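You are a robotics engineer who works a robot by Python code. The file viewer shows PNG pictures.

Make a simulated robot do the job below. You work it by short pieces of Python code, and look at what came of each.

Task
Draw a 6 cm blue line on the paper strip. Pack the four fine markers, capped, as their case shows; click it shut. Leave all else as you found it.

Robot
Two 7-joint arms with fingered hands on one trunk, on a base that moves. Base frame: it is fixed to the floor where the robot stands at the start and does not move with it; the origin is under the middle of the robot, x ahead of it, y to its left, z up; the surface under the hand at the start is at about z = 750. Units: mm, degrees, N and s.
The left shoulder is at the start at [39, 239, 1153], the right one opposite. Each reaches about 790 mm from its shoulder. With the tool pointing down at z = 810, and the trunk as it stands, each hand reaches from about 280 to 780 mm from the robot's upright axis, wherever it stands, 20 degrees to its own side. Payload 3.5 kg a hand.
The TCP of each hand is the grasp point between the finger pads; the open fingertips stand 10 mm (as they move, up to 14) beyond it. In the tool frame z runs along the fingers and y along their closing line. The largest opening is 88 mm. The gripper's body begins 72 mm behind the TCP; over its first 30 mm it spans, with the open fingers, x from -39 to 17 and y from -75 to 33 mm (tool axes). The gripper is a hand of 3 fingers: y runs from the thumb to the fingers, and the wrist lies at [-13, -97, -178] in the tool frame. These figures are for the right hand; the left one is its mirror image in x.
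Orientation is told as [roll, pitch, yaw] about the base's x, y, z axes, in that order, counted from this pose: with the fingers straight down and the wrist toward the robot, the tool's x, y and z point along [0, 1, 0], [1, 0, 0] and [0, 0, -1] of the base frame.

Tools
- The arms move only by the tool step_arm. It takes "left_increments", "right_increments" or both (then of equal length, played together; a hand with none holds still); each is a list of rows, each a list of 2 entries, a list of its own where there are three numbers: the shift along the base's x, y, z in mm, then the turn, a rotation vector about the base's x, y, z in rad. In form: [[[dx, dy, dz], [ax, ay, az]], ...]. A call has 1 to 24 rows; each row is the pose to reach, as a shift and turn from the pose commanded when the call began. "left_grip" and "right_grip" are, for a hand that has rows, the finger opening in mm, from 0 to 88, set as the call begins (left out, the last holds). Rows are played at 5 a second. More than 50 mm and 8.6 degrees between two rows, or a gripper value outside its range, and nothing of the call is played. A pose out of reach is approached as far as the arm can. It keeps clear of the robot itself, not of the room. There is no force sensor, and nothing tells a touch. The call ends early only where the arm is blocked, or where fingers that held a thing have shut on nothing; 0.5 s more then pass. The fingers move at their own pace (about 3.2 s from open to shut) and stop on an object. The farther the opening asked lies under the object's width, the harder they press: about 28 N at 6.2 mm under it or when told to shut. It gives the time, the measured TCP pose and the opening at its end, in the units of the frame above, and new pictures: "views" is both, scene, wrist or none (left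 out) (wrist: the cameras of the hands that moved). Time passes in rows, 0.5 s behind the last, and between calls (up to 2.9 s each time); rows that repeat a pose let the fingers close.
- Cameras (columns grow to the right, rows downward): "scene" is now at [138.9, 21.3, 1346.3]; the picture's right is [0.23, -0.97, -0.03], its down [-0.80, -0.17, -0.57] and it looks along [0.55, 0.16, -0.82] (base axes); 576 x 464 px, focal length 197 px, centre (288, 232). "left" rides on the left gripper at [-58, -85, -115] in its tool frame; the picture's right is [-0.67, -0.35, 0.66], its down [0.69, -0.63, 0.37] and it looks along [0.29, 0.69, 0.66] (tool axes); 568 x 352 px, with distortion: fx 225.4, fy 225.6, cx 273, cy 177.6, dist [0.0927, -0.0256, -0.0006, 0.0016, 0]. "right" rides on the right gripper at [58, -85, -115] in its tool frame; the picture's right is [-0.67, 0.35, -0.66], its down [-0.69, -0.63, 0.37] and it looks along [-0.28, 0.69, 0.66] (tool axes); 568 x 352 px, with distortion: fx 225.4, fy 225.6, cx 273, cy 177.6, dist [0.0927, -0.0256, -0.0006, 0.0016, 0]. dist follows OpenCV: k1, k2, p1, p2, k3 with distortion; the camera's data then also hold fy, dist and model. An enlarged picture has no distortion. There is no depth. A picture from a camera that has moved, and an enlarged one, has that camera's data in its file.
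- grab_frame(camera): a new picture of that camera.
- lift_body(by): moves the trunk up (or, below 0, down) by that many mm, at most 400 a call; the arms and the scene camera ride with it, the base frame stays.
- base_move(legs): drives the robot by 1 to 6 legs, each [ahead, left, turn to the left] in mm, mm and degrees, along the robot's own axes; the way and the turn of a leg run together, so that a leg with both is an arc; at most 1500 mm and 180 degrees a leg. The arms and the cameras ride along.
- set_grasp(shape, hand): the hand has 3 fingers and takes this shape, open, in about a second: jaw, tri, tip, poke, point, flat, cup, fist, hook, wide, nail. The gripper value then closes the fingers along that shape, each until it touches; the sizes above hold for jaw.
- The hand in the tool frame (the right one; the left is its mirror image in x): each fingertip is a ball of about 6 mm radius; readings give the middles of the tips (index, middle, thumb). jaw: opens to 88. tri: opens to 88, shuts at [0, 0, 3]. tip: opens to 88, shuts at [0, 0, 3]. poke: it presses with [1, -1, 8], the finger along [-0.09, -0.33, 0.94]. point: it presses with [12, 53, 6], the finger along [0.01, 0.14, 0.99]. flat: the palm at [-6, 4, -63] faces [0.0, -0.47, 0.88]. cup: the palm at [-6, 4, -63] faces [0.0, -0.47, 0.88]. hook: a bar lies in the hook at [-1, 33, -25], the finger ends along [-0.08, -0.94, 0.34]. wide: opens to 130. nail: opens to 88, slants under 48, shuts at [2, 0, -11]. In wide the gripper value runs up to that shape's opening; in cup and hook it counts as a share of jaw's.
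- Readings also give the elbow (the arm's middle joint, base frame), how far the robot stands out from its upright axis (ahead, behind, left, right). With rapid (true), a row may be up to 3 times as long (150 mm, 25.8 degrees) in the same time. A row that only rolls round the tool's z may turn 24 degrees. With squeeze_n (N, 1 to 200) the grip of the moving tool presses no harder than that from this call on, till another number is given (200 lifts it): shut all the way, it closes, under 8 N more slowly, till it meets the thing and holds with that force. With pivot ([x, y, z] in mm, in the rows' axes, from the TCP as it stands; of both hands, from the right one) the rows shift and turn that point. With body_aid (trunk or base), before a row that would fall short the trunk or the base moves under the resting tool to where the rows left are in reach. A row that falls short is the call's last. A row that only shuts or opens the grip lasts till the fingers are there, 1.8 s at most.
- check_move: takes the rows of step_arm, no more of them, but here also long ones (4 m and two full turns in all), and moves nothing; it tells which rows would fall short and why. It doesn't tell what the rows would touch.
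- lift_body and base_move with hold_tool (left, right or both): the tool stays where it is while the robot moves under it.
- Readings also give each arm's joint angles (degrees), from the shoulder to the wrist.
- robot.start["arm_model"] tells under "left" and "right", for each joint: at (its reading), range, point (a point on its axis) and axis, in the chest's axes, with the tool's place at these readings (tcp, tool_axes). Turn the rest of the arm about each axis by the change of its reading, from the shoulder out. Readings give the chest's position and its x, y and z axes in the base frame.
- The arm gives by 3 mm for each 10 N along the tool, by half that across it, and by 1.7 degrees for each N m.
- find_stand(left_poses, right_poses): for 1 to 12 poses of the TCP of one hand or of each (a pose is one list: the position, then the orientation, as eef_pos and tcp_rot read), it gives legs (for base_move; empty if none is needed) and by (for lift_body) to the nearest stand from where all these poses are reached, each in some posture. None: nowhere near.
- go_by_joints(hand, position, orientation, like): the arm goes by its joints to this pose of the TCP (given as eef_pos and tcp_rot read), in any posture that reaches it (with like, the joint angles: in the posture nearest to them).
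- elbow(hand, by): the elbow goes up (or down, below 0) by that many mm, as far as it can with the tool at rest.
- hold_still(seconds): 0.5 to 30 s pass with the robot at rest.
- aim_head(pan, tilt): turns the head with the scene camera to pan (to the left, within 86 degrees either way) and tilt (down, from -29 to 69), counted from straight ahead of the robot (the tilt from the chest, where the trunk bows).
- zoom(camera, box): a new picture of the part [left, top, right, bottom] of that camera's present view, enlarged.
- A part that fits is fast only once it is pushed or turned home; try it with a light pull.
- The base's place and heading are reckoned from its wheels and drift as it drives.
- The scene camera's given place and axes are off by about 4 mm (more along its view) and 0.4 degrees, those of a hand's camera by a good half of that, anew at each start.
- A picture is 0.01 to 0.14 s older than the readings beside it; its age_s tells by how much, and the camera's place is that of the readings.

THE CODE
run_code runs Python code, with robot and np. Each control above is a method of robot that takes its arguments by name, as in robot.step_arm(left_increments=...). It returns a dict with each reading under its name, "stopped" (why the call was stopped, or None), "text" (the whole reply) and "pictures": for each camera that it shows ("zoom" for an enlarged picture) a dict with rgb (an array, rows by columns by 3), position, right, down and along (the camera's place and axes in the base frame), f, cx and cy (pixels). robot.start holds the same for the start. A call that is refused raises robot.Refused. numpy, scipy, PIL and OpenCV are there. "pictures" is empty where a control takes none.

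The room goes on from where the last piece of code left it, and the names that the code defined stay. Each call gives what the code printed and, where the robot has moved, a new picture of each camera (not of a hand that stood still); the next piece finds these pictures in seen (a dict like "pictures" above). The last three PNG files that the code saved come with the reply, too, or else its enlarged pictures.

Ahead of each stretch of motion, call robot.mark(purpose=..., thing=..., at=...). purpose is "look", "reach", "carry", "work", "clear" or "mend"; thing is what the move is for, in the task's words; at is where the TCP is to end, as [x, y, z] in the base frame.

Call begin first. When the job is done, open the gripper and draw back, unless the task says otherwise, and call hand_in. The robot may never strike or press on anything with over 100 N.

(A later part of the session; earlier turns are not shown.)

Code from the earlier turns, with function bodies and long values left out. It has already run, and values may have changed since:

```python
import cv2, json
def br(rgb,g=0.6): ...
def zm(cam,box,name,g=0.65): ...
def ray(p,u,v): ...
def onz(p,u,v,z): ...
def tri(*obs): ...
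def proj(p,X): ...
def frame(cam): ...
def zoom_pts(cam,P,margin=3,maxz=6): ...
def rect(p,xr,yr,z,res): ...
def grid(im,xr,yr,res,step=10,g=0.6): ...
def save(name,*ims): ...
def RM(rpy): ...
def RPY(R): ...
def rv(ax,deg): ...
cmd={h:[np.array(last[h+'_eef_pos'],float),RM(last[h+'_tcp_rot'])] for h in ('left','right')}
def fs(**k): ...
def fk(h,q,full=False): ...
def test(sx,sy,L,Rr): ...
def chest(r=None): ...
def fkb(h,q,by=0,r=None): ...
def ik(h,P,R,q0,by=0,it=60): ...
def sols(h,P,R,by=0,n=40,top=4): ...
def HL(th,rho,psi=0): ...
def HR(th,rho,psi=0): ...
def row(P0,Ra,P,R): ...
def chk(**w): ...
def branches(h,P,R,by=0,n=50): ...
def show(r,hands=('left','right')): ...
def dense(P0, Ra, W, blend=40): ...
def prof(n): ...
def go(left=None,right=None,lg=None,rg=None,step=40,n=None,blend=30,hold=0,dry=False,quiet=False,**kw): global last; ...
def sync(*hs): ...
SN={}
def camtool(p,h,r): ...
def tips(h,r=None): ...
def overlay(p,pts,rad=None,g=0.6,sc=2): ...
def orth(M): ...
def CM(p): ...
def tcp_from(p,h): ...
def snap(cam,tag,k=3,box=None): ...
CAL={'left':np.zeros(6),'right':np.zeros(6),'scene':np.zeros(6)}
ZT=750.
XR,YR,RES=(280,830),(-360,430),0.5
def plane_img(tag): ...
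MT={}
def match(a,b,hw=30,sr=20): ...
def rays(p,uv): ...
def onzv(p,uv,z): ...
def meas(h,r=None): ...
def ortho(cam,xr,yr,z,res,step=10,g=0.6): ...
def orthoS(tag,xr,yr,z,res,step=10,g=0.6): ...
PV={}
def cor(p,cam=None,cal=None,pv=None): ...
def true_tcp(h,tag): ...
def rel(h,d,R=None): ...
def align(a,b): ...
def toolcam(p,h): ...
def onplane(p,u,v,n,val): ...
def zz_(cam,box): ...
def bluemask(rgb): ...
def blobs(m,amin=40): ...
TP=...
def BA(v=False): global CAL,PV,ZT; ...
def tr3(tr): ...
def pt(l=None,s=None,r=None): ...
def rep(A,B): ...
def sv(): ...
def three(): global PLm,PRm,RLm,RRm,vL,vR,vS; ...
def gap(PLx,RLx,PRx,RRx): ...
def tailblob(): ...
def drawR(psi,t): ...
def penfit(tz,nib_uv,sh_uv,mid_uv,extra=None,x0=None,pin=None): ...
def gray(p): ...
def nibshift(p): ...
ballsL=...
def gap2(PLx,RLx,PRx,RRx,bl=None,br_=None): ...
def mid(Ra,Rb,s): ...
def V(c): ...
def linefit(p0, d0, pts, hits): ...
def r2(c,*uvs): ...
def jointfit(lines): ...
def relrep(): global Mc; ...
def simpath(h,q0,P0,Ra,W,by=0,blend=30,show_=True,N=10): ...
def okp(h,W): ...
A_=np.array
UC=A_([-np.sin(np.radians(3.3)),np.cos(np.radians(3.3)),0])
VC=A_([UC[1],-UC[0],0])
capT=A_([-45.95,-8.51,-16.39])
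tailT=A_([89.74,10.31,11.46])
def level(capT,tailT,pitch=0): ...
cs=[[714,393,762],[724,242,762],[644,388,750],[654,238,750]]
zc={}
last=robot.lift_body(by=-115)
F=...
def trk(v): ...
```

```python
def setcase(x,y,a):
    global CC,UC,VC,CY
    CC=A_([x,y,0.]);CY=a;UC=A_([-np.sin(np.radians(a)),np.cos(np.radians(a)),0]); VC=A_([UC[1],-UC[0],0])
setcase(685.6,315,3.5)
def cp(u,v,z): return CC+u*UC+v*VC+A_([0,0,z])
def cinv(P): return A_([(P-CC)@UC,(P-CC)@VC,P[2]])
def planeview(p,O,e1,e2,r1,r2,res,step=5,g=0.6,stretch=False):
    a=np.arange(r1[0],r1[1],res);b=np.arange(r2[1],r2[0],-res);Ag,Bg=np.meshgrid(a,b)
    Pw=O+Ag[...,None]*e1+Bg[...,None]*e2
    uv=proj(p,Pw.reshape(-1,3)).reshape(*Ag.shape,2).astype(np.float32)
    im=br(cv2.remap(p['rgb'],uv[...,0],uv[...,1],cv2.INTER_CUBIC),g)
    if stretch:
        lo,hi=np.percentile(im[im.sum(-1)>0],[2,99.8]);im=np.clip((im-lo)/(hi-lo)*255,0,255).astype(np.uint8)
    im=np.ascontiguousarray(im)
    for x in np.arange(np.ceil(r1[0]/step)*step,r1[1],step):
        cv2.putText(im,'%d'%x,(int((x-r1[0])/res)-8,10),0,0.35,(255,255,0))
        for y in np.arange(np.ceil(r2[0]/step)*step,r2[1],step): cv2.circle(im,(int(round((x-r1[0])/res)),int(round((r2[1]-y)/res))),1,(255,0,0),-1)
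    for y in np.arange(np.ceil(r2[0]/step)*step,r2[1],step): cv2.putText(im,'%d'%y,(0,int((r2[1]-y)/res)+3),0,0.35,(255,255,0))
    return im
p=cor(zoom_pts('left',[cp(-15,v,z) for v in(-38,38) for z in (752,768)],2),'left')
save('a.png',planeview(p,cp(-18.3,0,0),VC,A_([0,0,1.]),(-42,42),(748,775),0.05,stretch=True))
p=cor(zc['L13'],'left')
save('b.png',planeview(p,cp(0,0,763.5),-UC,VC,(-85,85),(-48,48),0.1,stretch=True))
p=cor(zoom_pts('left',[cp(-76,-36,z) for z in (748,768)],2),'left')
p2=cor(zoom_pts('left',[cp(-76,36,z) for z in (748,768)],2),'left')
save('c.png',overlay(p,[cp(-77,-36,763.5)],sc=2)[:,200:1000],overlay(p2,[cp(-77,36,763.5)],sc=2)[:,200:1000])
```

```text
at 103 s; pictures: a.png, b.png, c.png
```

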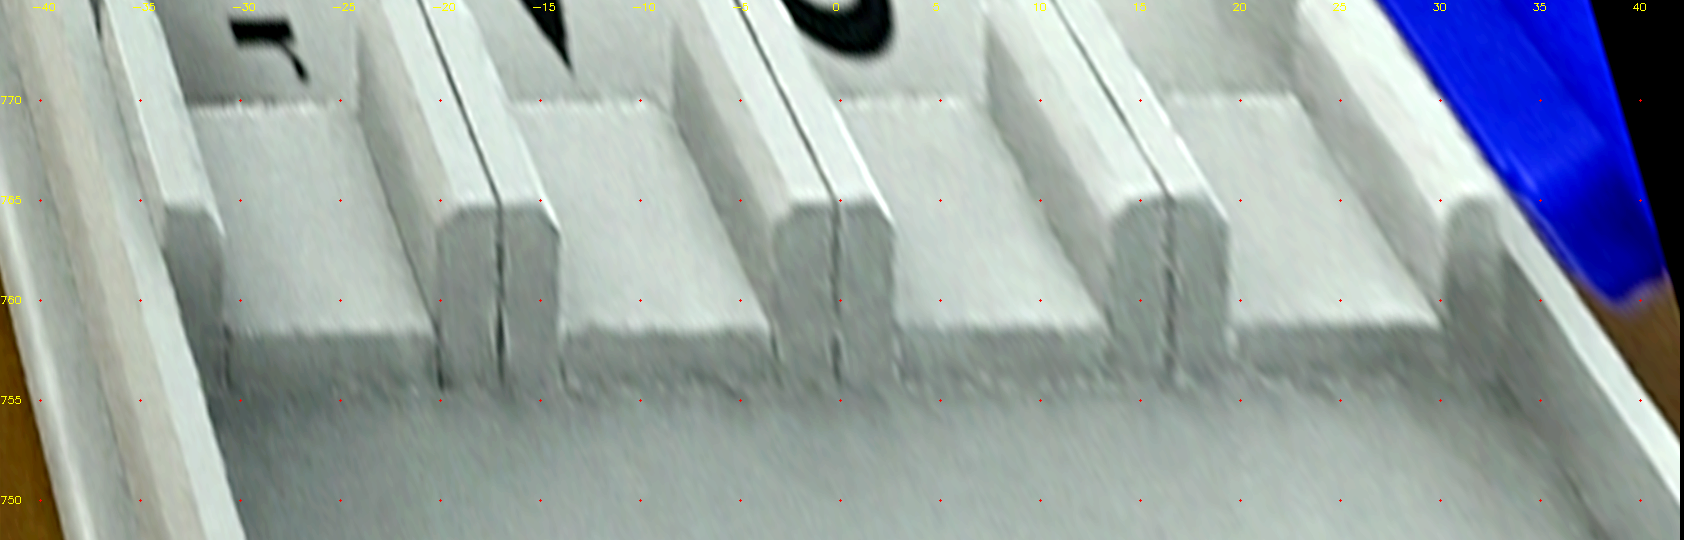

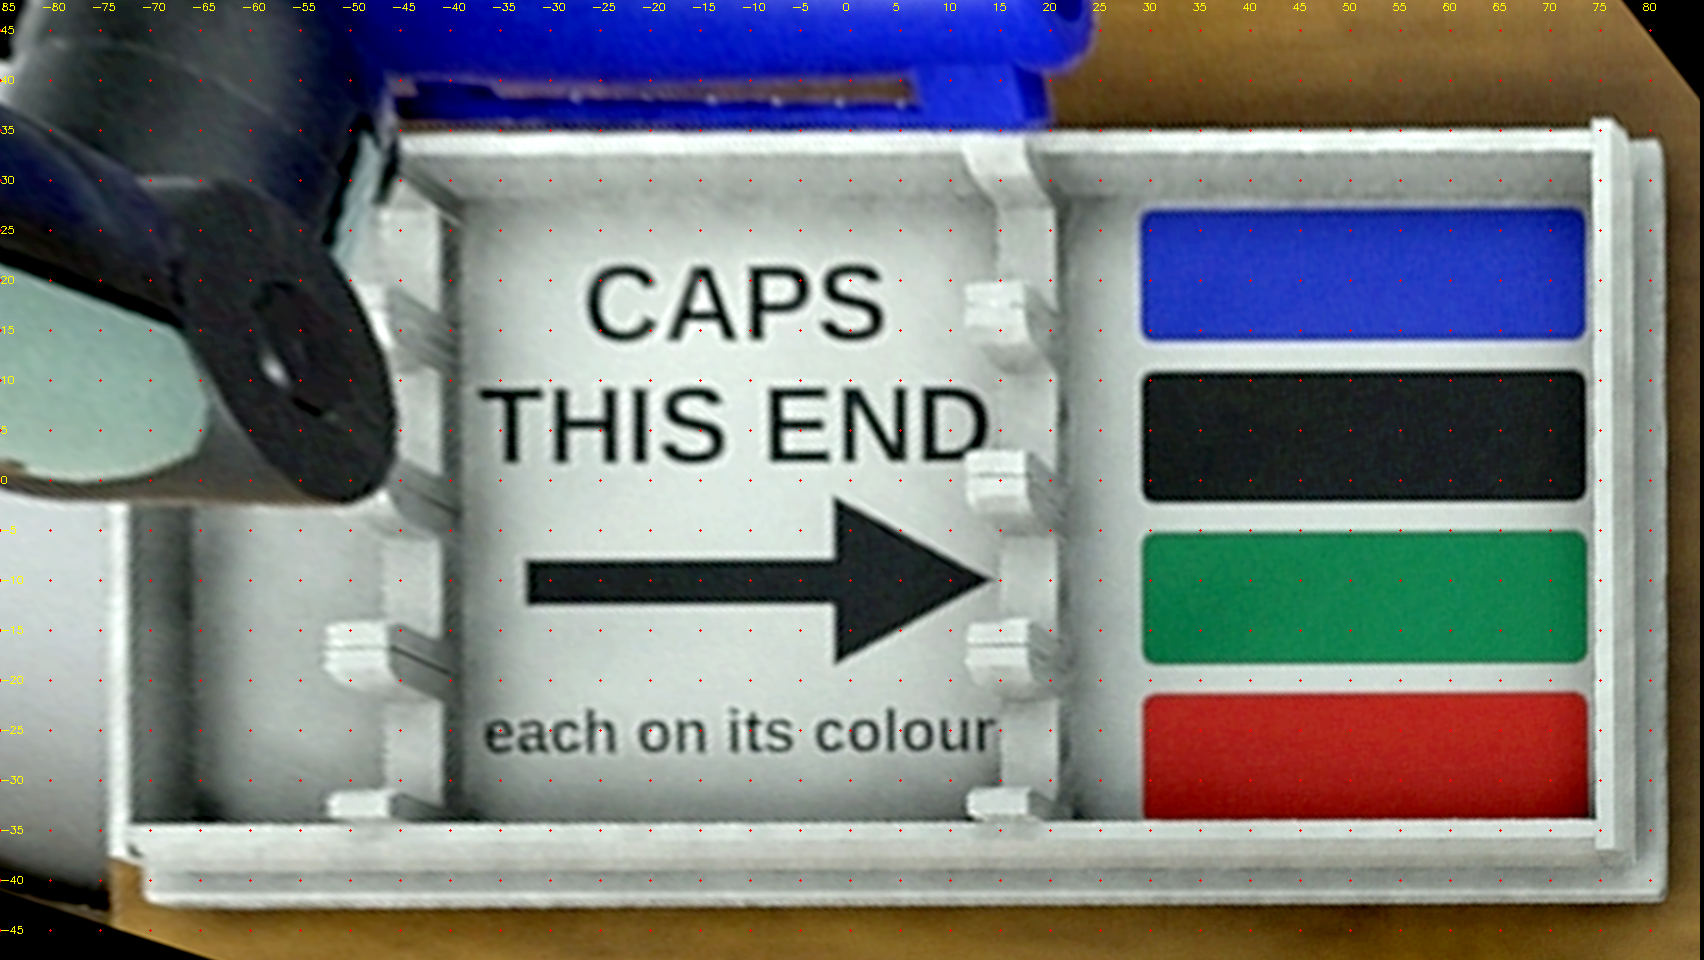

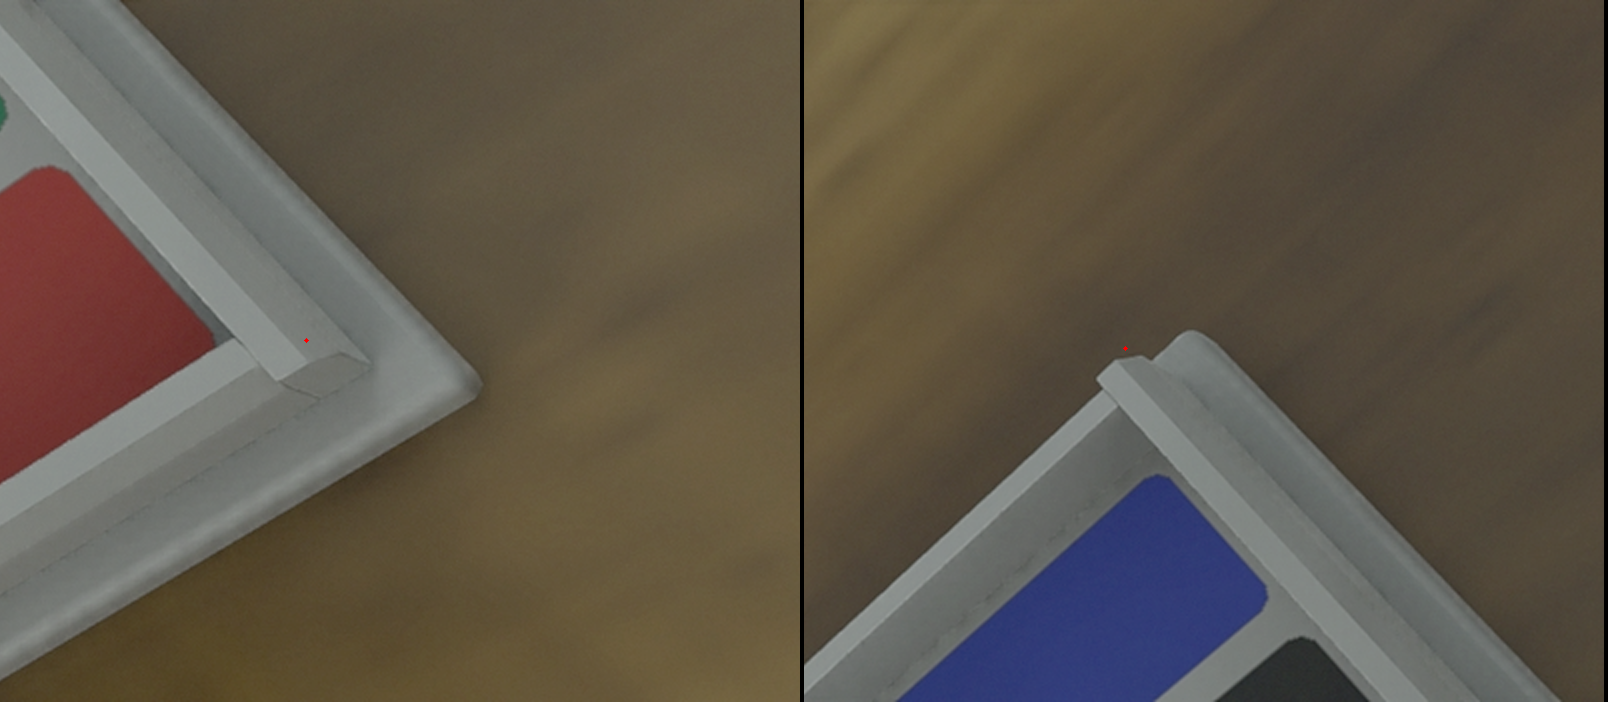

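```python
PLm,RLm=true_tcp('left','L13')
zt_=zoom_pts('left',[PLm+RLm@tailT],3);zk_=zoom_pts('left',[PLm+RLm@capT],3)
save('a.png',overlay(cor(zt_,'left'),[PLm+RLm@tailT],rad=4.3)[:,200:900],overlay(cor(zk_,'left'),[PLm+RLm@capT],rad=4.5)[:,200:900])
save('b.png',overlay(cor(zc['S11'],'scene'),[PLm+RLm@tailT,PLm+RLm@capT],sc=3)[250:650])
```

```text
at 103 s; pictures: a.png, b.png
```

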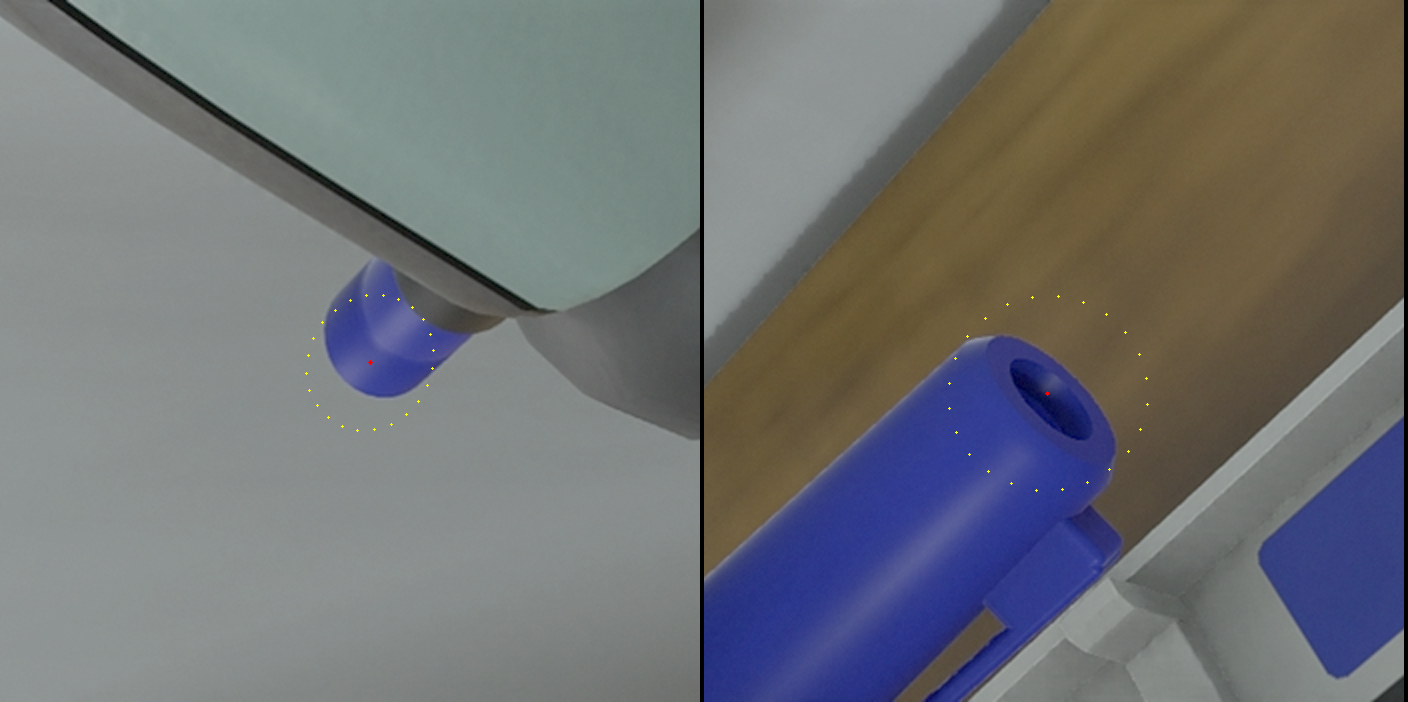

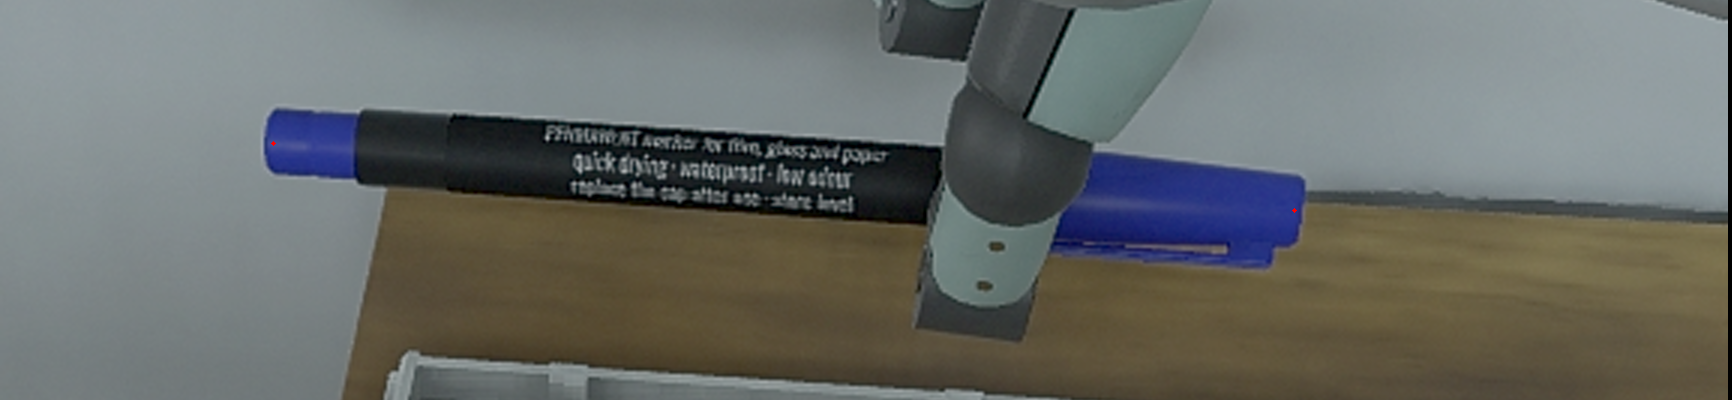

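```python
def px(p,c,u,v,sc=2): return (p,c,(u+.5)/sc-.5,(v+.5)/sc-.5)
T_,e1=tr3([px(zt_,'left',380+200,340),px(zc['S11'],'scene',269,141+250,3)]);K_,e2=tr3([px(zk_,'left',1051-704+200,399),px(zc['S11'],'scene',1298,211+250,3)])
print(T_,e1,K_,e2,np.linalg.norm(T_-K_),cinv(T_),cinv(K_))
tailT=RLm.T@(T_-PLm);capT=RLm.T@(K_-PLm);print(tailT,capT)
def level(capT,tailT,pitch=0):
    a=(tailT-capT)/np.linalg.norm(tailT-capT);R0=RM([0,pitch,CY]);return align(R0@a,UC)@R0
RB=level(capT,tailT);print(RPY(RB))
PB=cp(0,25.1,768)-RB@(capT+tailT)/2;print(PB,[cinv(PB+RB@A_(t)) for t in last['left_fingertips']],PB+RB@[-58,-85,-115])
pS=cor(zc['S11'],'scene');print('desk back edge',onz(pS,1310/3,452/3,ZT),onz(pS,388/3,435/3,ZT))
save('a.png',orthoS('R3',(340,520),(50,170),755.3,0.2),orthoS('S11',(340,520),(50,170),755.3,0.2))
```

```text
[673.88 397.33 839.46] [0.0, 0.0] [678.71 256.   841.92] [0.0, 0.0] 141.42809130668326 [ 82.89  -6.67 839.46] [-58.47 -10.47 841.92]
[90.24 12.32 13.07] [-46.09  -9.73 -17.42]
[12.45 -0.98 12.47]
[714.06 295.69 761.09] [array([-29.27,  34.26, 769.7 ]), array([-24.52,  24.58, 811.47]), array([-28.97,  16.38, 770.28])] [647.   197.45 859.41]
desk back edge [785.3  253.   750.23] [765.99 408.77 750.23]
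at 103 s; pictures: a.png
```

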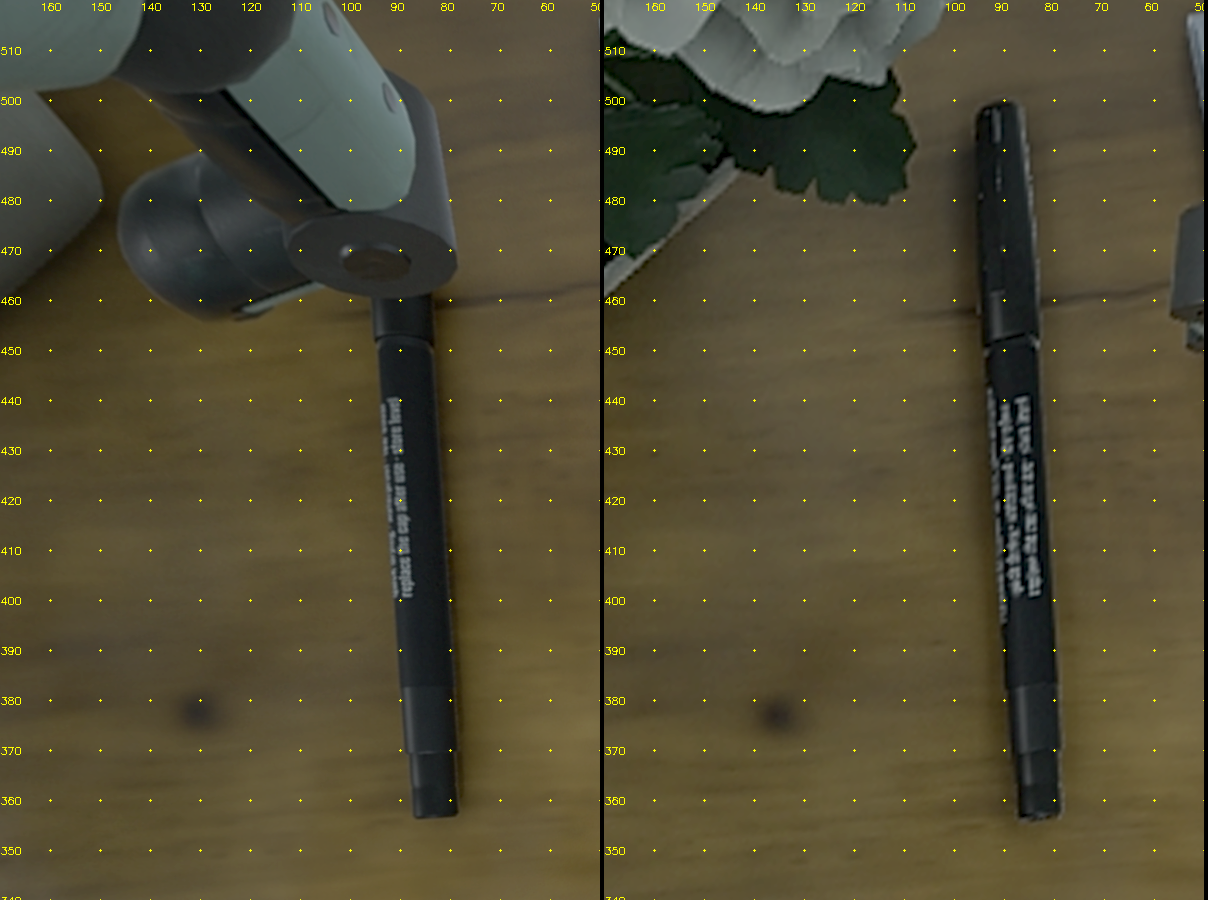

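```python
r=go(left=[(PB+[-4,1,32],RB),(PB+[0,0,11],RB)],step=18)
snap('left','L14',3);match('L14','L13');match('L14','S11');BA()
PLm,RLm=true_tcp('left','L14');print(PLm-cmd['left'][0],cinv(PLm+RLm@tailT),cinv(PLm+RLm@capT))
def caseviews(h,pts=(),sc=3,m=8):
    global vH,vS_
    cs_=[cp(u,v,z) for u in(-80,80) for v in(-40,40) for z in (750,775)]
    vH=zoom_pts(h,cs_,m);vS_=zoom_pts('scene',cs_,3)
    P_=[cp(u,v,764.3) for u in(-15.3,48.6) for v in(-16.7,0,16.7)]+[cp(u,v,753.7) for u in(-80,80) for v in(-39.4,39.4)]+list(pts)
    save('a.png',overlay(cor(vH,h),P_,sc=sc));save('b.png',overlay(cor(vS_,'scene'),P_,sc=sc)[80*sc:384*sc])
caseviews('left',[PLm+RLm@tailT,PLm+RLm@capT]);print(tailblob())
```

```text
left err [ 0.46 -0.32 -1.5 ] [-0.28  0.22 -0.05]
t 105.0 stopped: None chest [125.6, 239.8, 1024.9]
left [714.7, 296.9, 771.8] [12.2, -0.6, 12.4] w 3.7 [[-7.2, 5.8, -10.3], [7.9, -2.3, -49.9], [-4.0, -11.8, -10.5]] q [112.5, 29.9, -102.1, 76.5, 88.8, -87.4, 114.4] elb [483.7, 479.4, 1063.0]
["left joints allow a turn about the tool's z of: [110.0, -60.0]"]
L14 L13 29
L14 S11 24
{'left': array([ 1.32, -2.11, -2.53, -0.09,  0.05,  0.2 ]), 'right': array([ 0.91,  1.01,  0.21,  0.09, -0.14,  0.18]), 'scene': array([-0.62,  0.5 ,  6.29,  0.14,  0.25,  0.14])} 750.2050805622371
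[ 0.38  0.12 -1.51] [ 70.84  25.69 777.16] [-70.59  25.43 777.68]
[173.7  237.96]
at 105 s; pictures: scene, left, a.png, b.png
```

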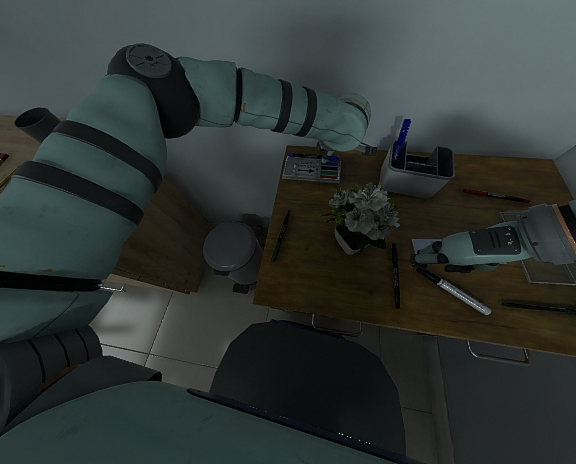

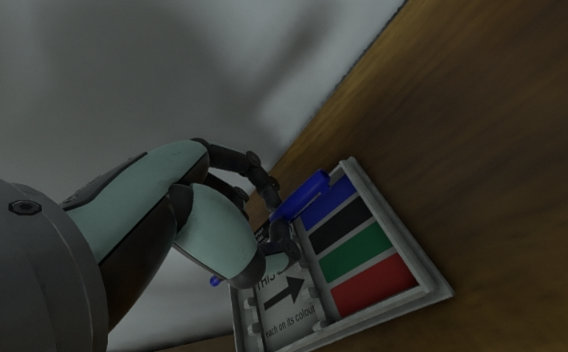

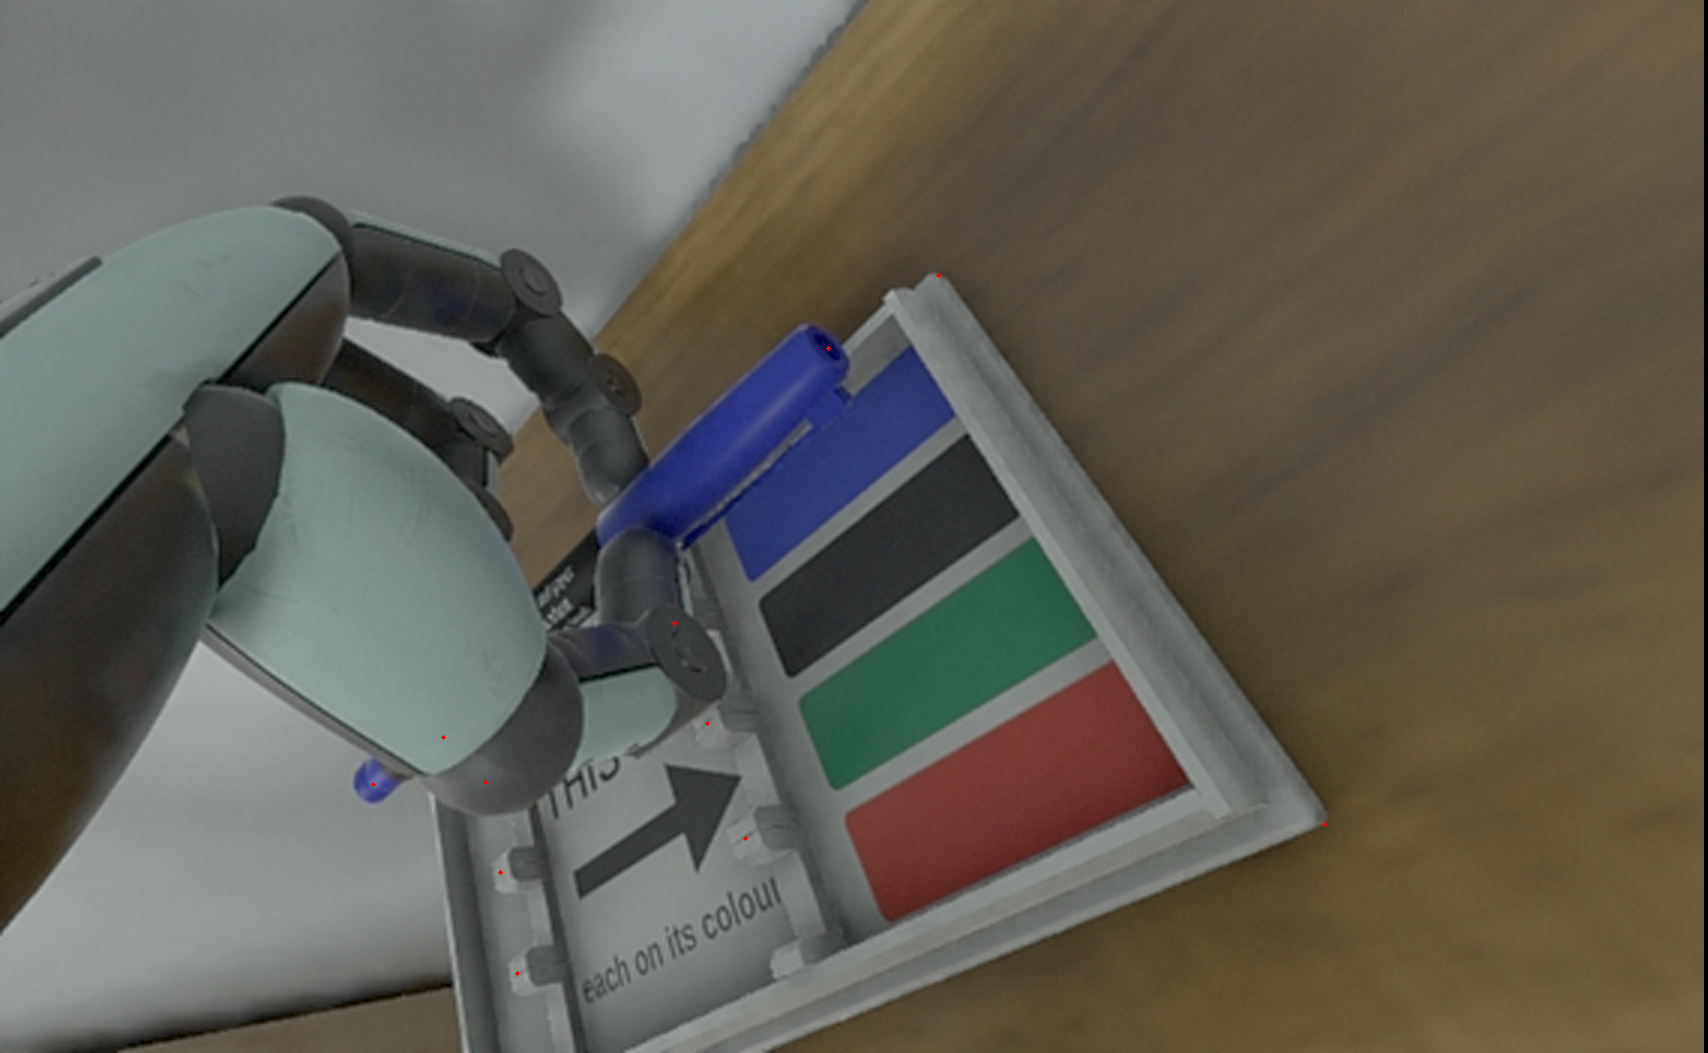

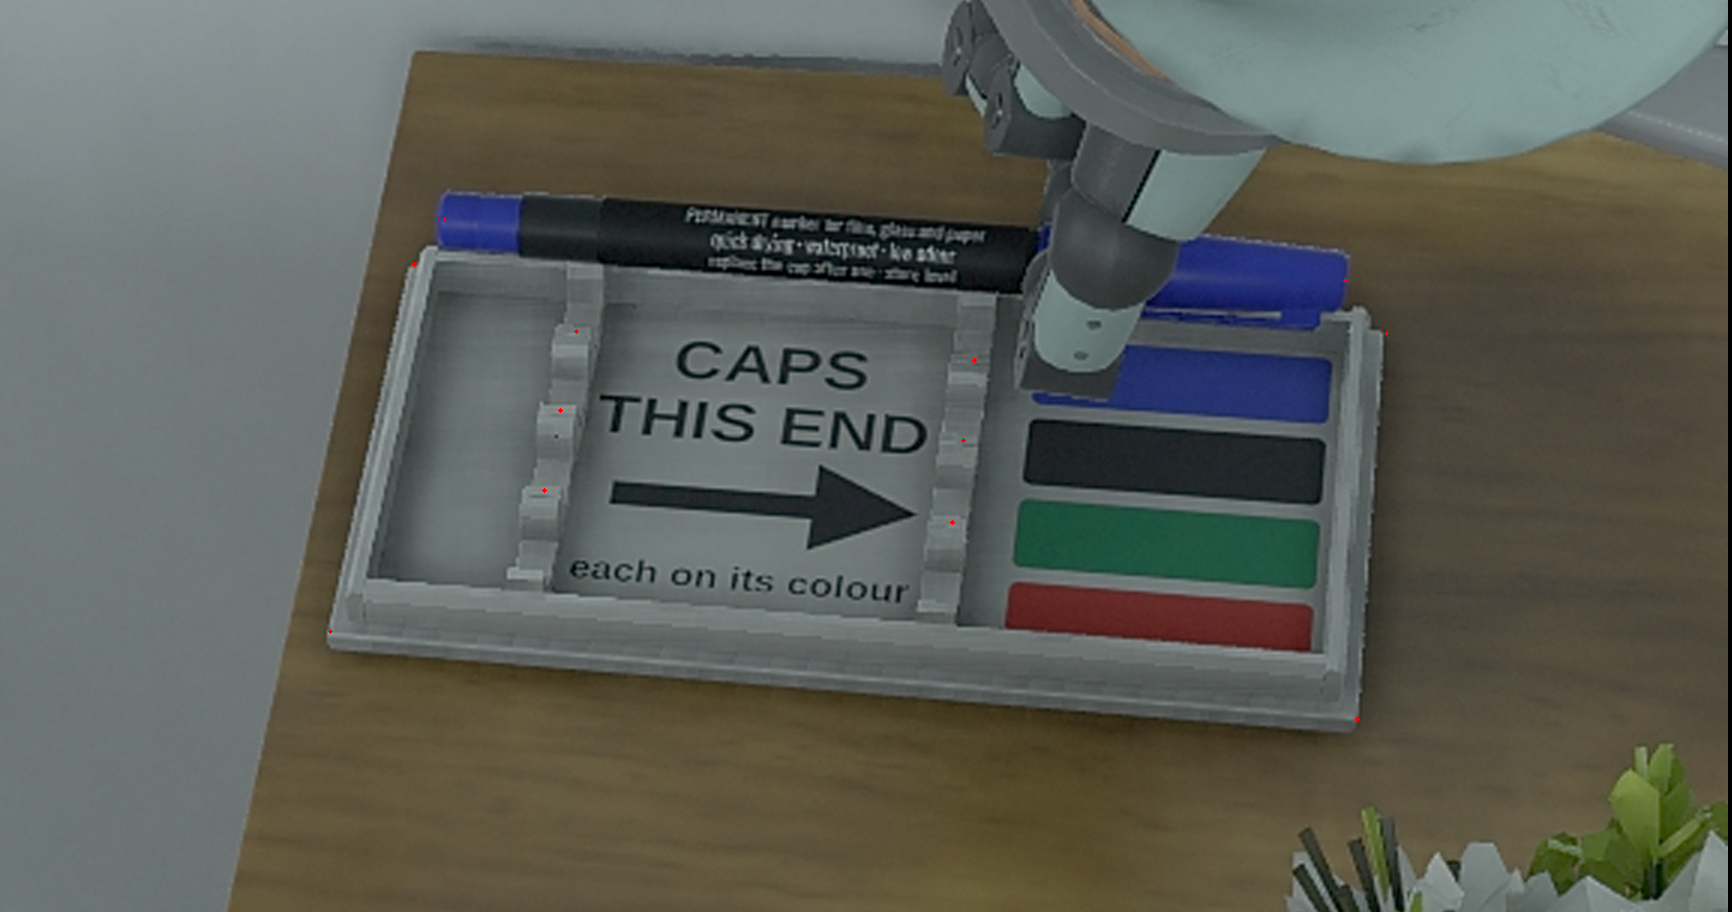

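```python
r=go(left=rel('left',[-0.3,-0.5,-9]),n=3)
P_,R_=meas('left');print(cinv(P_+R_@tailT),cinv(P_+R_@capT),tailblob())
if abs(cinv(P_+R_@(tailT+capT)/2)[0])<2.2:
    r=go(left=rel('left',[0,0,0]),n=1,lg=22)
caseviews('left',[cp(-70.7,25.1,763),cp(70.7,25.1,763)])
```

```text
left err [ 0.21  0.53 -1.79] [-0.28  0.29 -0.1 ]
t 105.8 stopped: None chest [125.6, 239.8, 1024.9]
left [714.4, 296.5, 761.6] [12.2, -0.6, 12.5] w 3.7 [[-7.2, 5.8, -10.3], [7.9, -2.3, -49.9], [-4.0, -11.8, -10.5]] q [111.6, 29.3, -102.3, 75.8, 87.8, -86.8, 114.6] elb [483.4, 478.5, 1056.1]
["left joints allow a turn about the tool's z of: [110.0, -50.0]"]
[ 70.78  25.2  767.81] [-70.65  24.96 768.45] [173.53 237.85]
left err [ 0.19  0.48 -1.68] [-0.29  0.27 -0.12]
t 107.3 stopped: None chest [125.5, 239.8, 1024.9]
left [714.4, 296.4, 761.7] [12.3, -0.7, 12.4] w 22.5 [[-1.3, 17.3, -11.1], [6.9, -2.8, -40.1], [-2.3, -18.6, -12.4]] q [111.6, 29.3, -102.3, 75.8, 87.8, -86.8, 114.6] elb [483.4, 478.5, 1056.1]
["left joints allow a turn about the tool's z of: [110.0, -50.0]"]
at 107 s; pictures: scene, left, a.png, b.png
```

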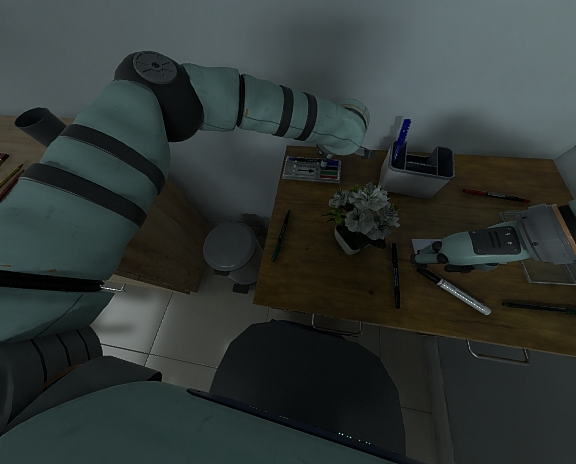

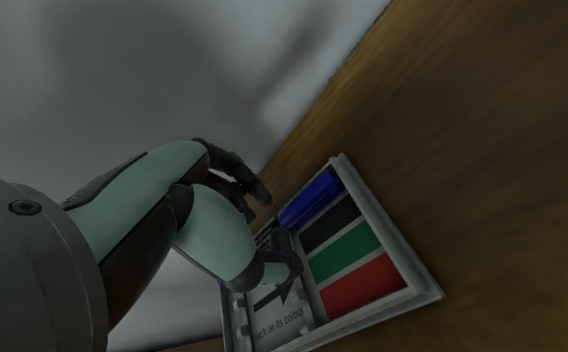

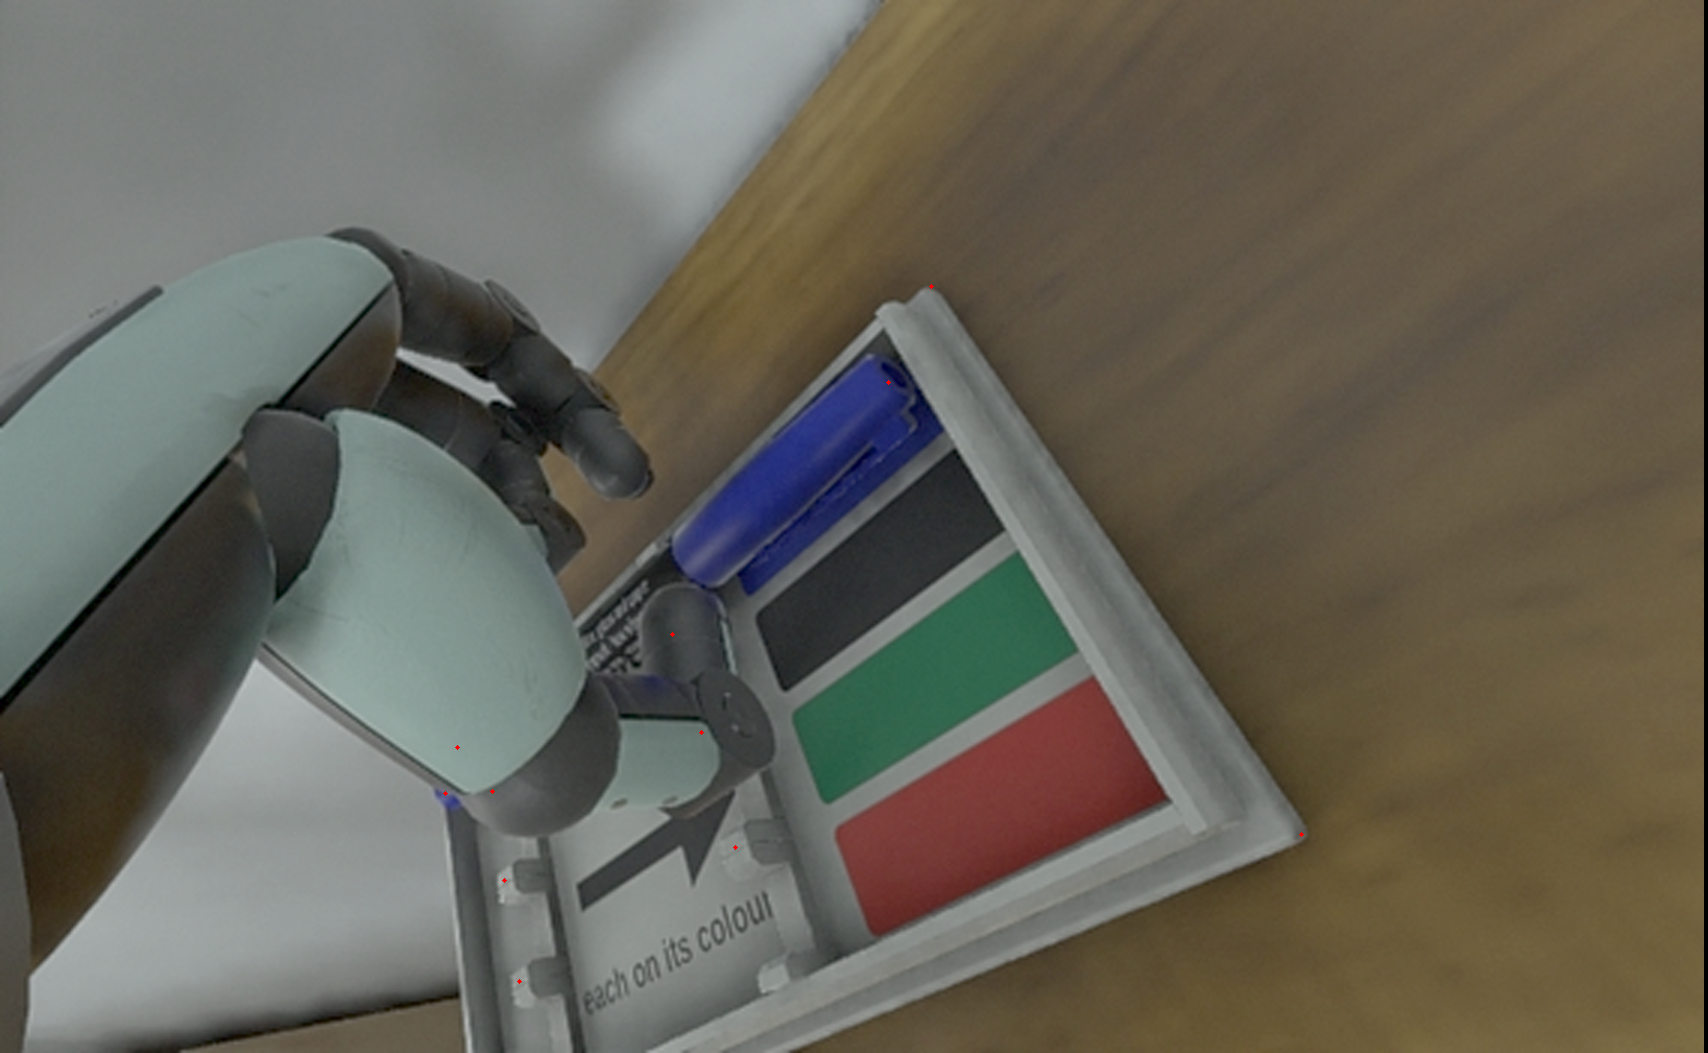

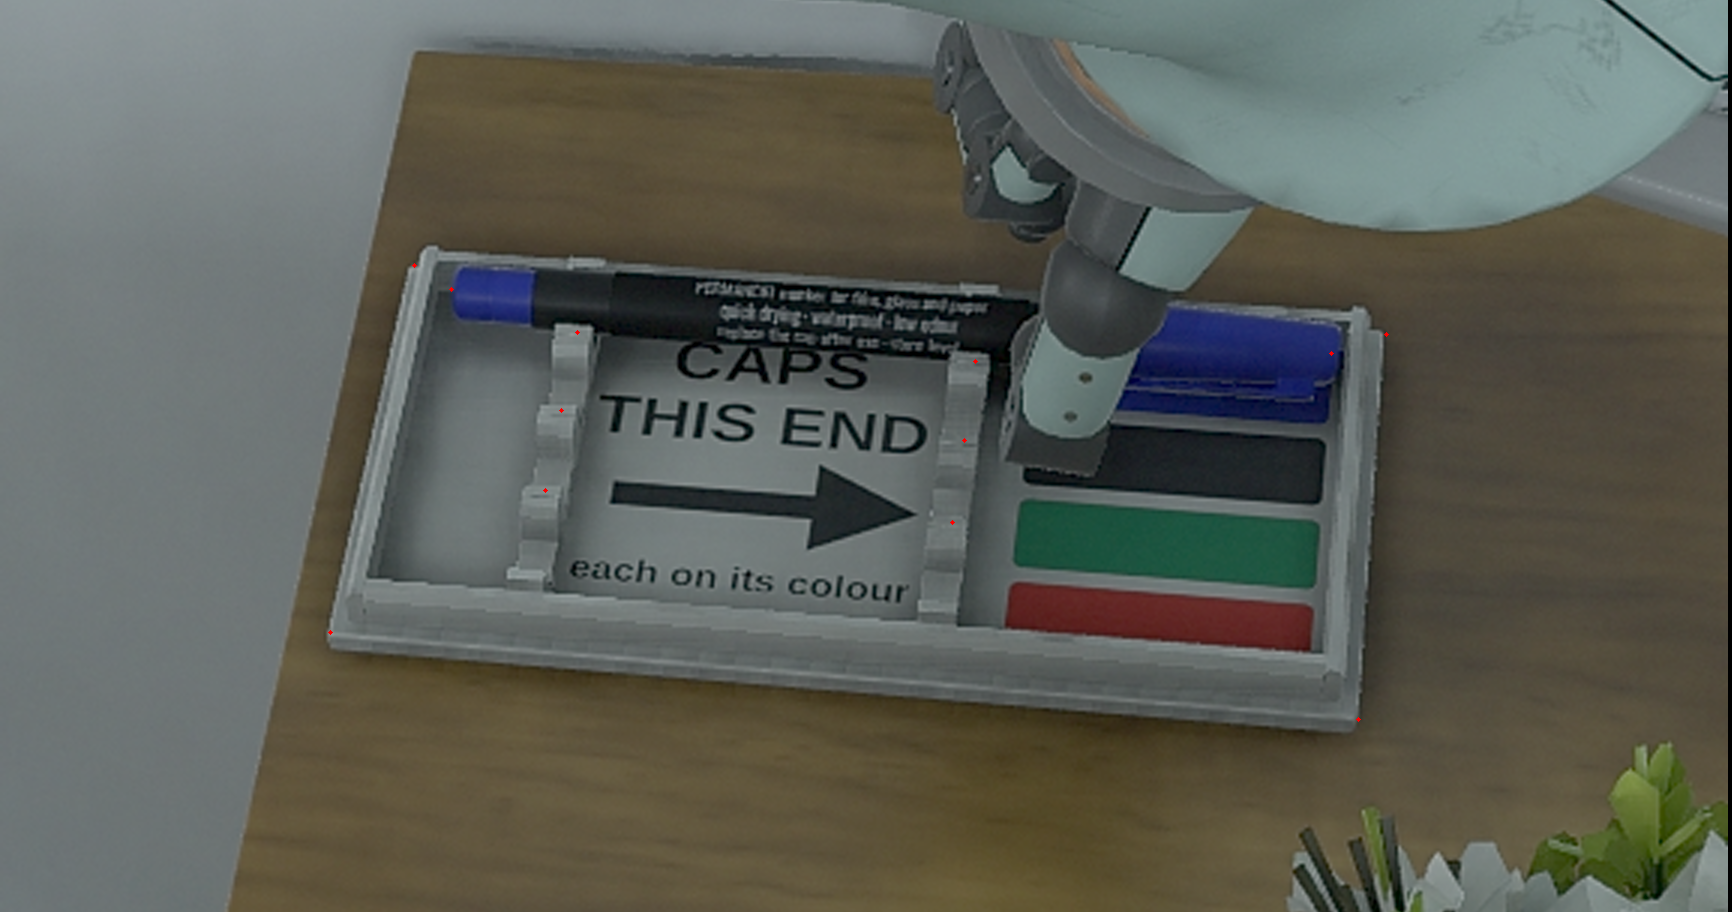

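```python
snap('scene','S12',3);match('S12','S11');snap('left','L15',3);match('L15','L14');match('L15','S12');BA()
K_,e=tr3([px(vH,'left',895,378,3),px(vS_,'scene',1337,352+240,3)]);print(cinv(K_),e)
save('a.png',ortho('scene',(380,560),(310,400),755.4,0.2)[0],ortho('right',(380,560),(310,400),755.4,0.2)[0])
RG=RM([0,0,-92]);RK=RM([0,0,93.2])
WL=[(cmd['left'][0]+[-3,0,35],RB),(A_([600,350,830.]),RM([5,0,-40])),(A_([468,352,800.]),RG),(A_([468,352,770.]),RG)]
WR=[(A_([428,84,810.]),RK),(A_([431.2,88,768.]),RK)]
simpath('left',last['left_joint angles'],*cmd['left'],WL+[(A_([468,352,745.]),RG)]);print()
simpath('right',last['right_joint angles'],*cmd['right'],WR+[(A_([431.2,88,745.]),RK)],N=4)
chk(left=WL+[(A_([468,352,745.]),RG)],right=WR+[(A_([431.2,88,745.]),RK)]);
```

```text
S12 S11 524
L15 L14 26
L15 S12 14
{'left': array([ 1.34, -2.19, -2.53, -0.1 ,  0.04,  0.19]), 'right': array([ 0.91,  1.03,  0.21,  0.09, -0.15,  0.17]), 'scene': array([-0.51,  0.56,  6.14,  0.15,  0.24,  0.14])} 750.2052260581889
[-72.22  25.29 763.26] [0.1, 0.1]
    [ 115.   36. -101.   86.   88.  -87.  112.] True [ 483.  504. 1083.]
    [114.  45. -99.  99.  81. -80. 104.] True [ 472.  551. 1090.]
    [112.  54. -97. 108.  77. -71.  93.] True [ 456.  593. 1093.]
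    [111.  62. -95. 115.  75. -62.  78.] True [ 435.  631. 1095.]
    [109.  69. -95. 120.  77. -52.  61.] True [ 413.  661. 1097.]
    [108.  73. -95. 124.  82. -45.  43.] True [ 400.  676. 1096.]
    [107.  75. -96. 126.  91. -39.  23.] True [ 390.  685. 1094.]
    [105.  77. -95. 128. 103. -38.   2.] True [ 384.  693. 1089.]
    [101.  77. -93. 129. 114. -40. -16.] True [ 382.  697. 1079.]
    [ 94.  73. -96. 126. 107. -36. -20.] True [ 393.  691. 1047.]

    [ 53.  82. -33. 139. 124. -72.  -9.] True [ 309. -273.  989.]
    [ 51.  78. -36. 137. 118. -71.  -9.] True [ 314. -267.  967.]
    [ 48.  74. -38. 135. 112. -70. -11.] True [ 314. -262.  946.]
    [ 45.  72. -40. 133. 107. -69. -13.] True [ 309. -259.  927.]
Traceback (most recent call last):
  File "code104", line 9, in <module>
    chk(left=WL+[(A_([468,352,745.]),RG)],right=WR+[(A_([431.2,88,745.]),RK)]);
    ~~~^^^^^^^^^^^^^^^^^^^^^^^^^^^^^^^^^^^^^^^^^^^^^^^^^^^^^^^^^^^^^^^^^^^^^^^
  File "code12", line 10, in chk
    r=robot.check_move(**k); print(r['text']); return r
Refused: give rows for one hand, or as many for the one as for the other
at 107 s; pictures: a.png
```

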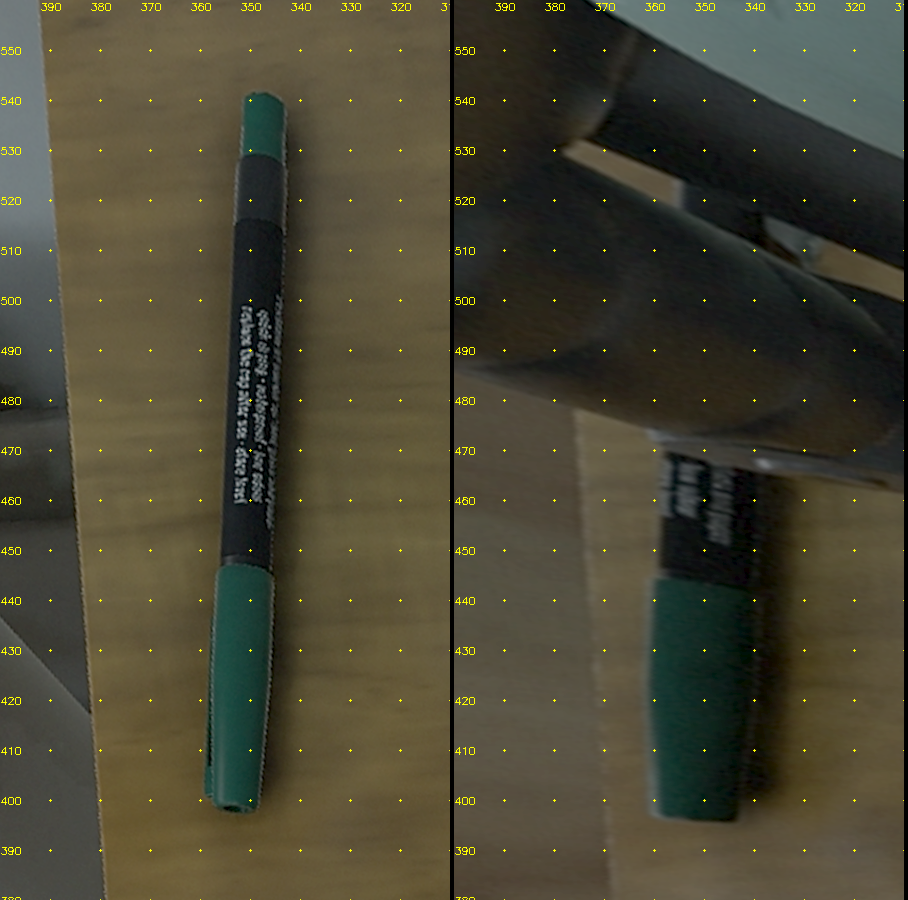

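```python
print(ballsL)
PC=A_([505,192,850.]);ims=[]
for t in ('S10','S12','L1','L5','L9','R1','R2'):
    p=cor(SN[t]);d=PC-p['position'];d/=np.linalg.norm(d);e1=np.cross(d,[0,0,1]);e1/=np.linalg.norm(e1);e2=np.cross(e1,d)
    print(t,p['position'].round(),e1.round(2),e2.round(2),d@p['along'])
    if d@p['along']>0.3: ims.append(planeview(p,PC,e1,e2,(-110,110),(-110,110),0.45,step=20))
save('a.png',*ims[:3]);save('b.png',*ims[3:])
```

```text
[(array([ -2.,   6., -11.]), 7.5), (array([ -2.,  17., -18.]), 7.5), (array([ -3.,  33., -30.]), 7.5), (array([ -5.,  27., -45.]), 7.5), (array([ -8.,  17., -62.]), 7.5), (array([  8.,  -2., -49.]), 7.5), (array([  9.,   8., -30.]), 7.5), (array([ 10.,  24., -30.]), 7.5), (array([ 12.,  22., -45.]), 7.5), (array([ 14.,  17., -62.]), 7.5), (array([ -2., -12., -12.]), 7.5), (array([ -2., -32., -19.]), 7.5), (array([ -3., -38., -45.]), 7.5), (array([ -3., -30., -60.]), 16), (array([  3.,   5., -80.]), 24), (array([   8.,  -25., -100.]), 30), (array([  12.,  -60., -135.]), 45), (array([ -58.,  -85., -115.]), 17), (array([ -66., -105., -135.]), 17), (array([-45. ,  -1.5, -15. ]), 7), (array([-22. ,  -2.5, -12.5]), 7)]
S10 [ 203.  260. 1341.] [-0.22 -0.98  0.  ] [ 0.83 -0.18  0.53] 0.9611735875379857
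S12 [ 284.  260. 1190.] [-0.29 -0.96  0.  ] [ 0.79 -0.24  0.56] 0.9356179090500872
L1 [294. 425. 933.] [-0.74 -0.67  0.  ] [ 0.17 -0.19  0.97] 0.8345556904883086
L5 [309. 426. 942.] [-0.77 -0.64  0.  ] [ 0.19 -0.22  0.96] 0.9297296713955374
L9 [406.   9. 897.] [ 0.88 -0.48  0.  ] [0.11 0.19 0.98] 0.6084024203101641
R1 [ 476. -104.  823.] [ 1.  -0.1  0. ] [-0.01 -0.09  1.  ] 0.9776604056804522
R2 [ 365.  -19. 1085.] [ 0.83 -0.55  0.  ] [0.38 0.57 0.73] 0.9800628431085816
at 107 s; pictures: a.png, b.png
```

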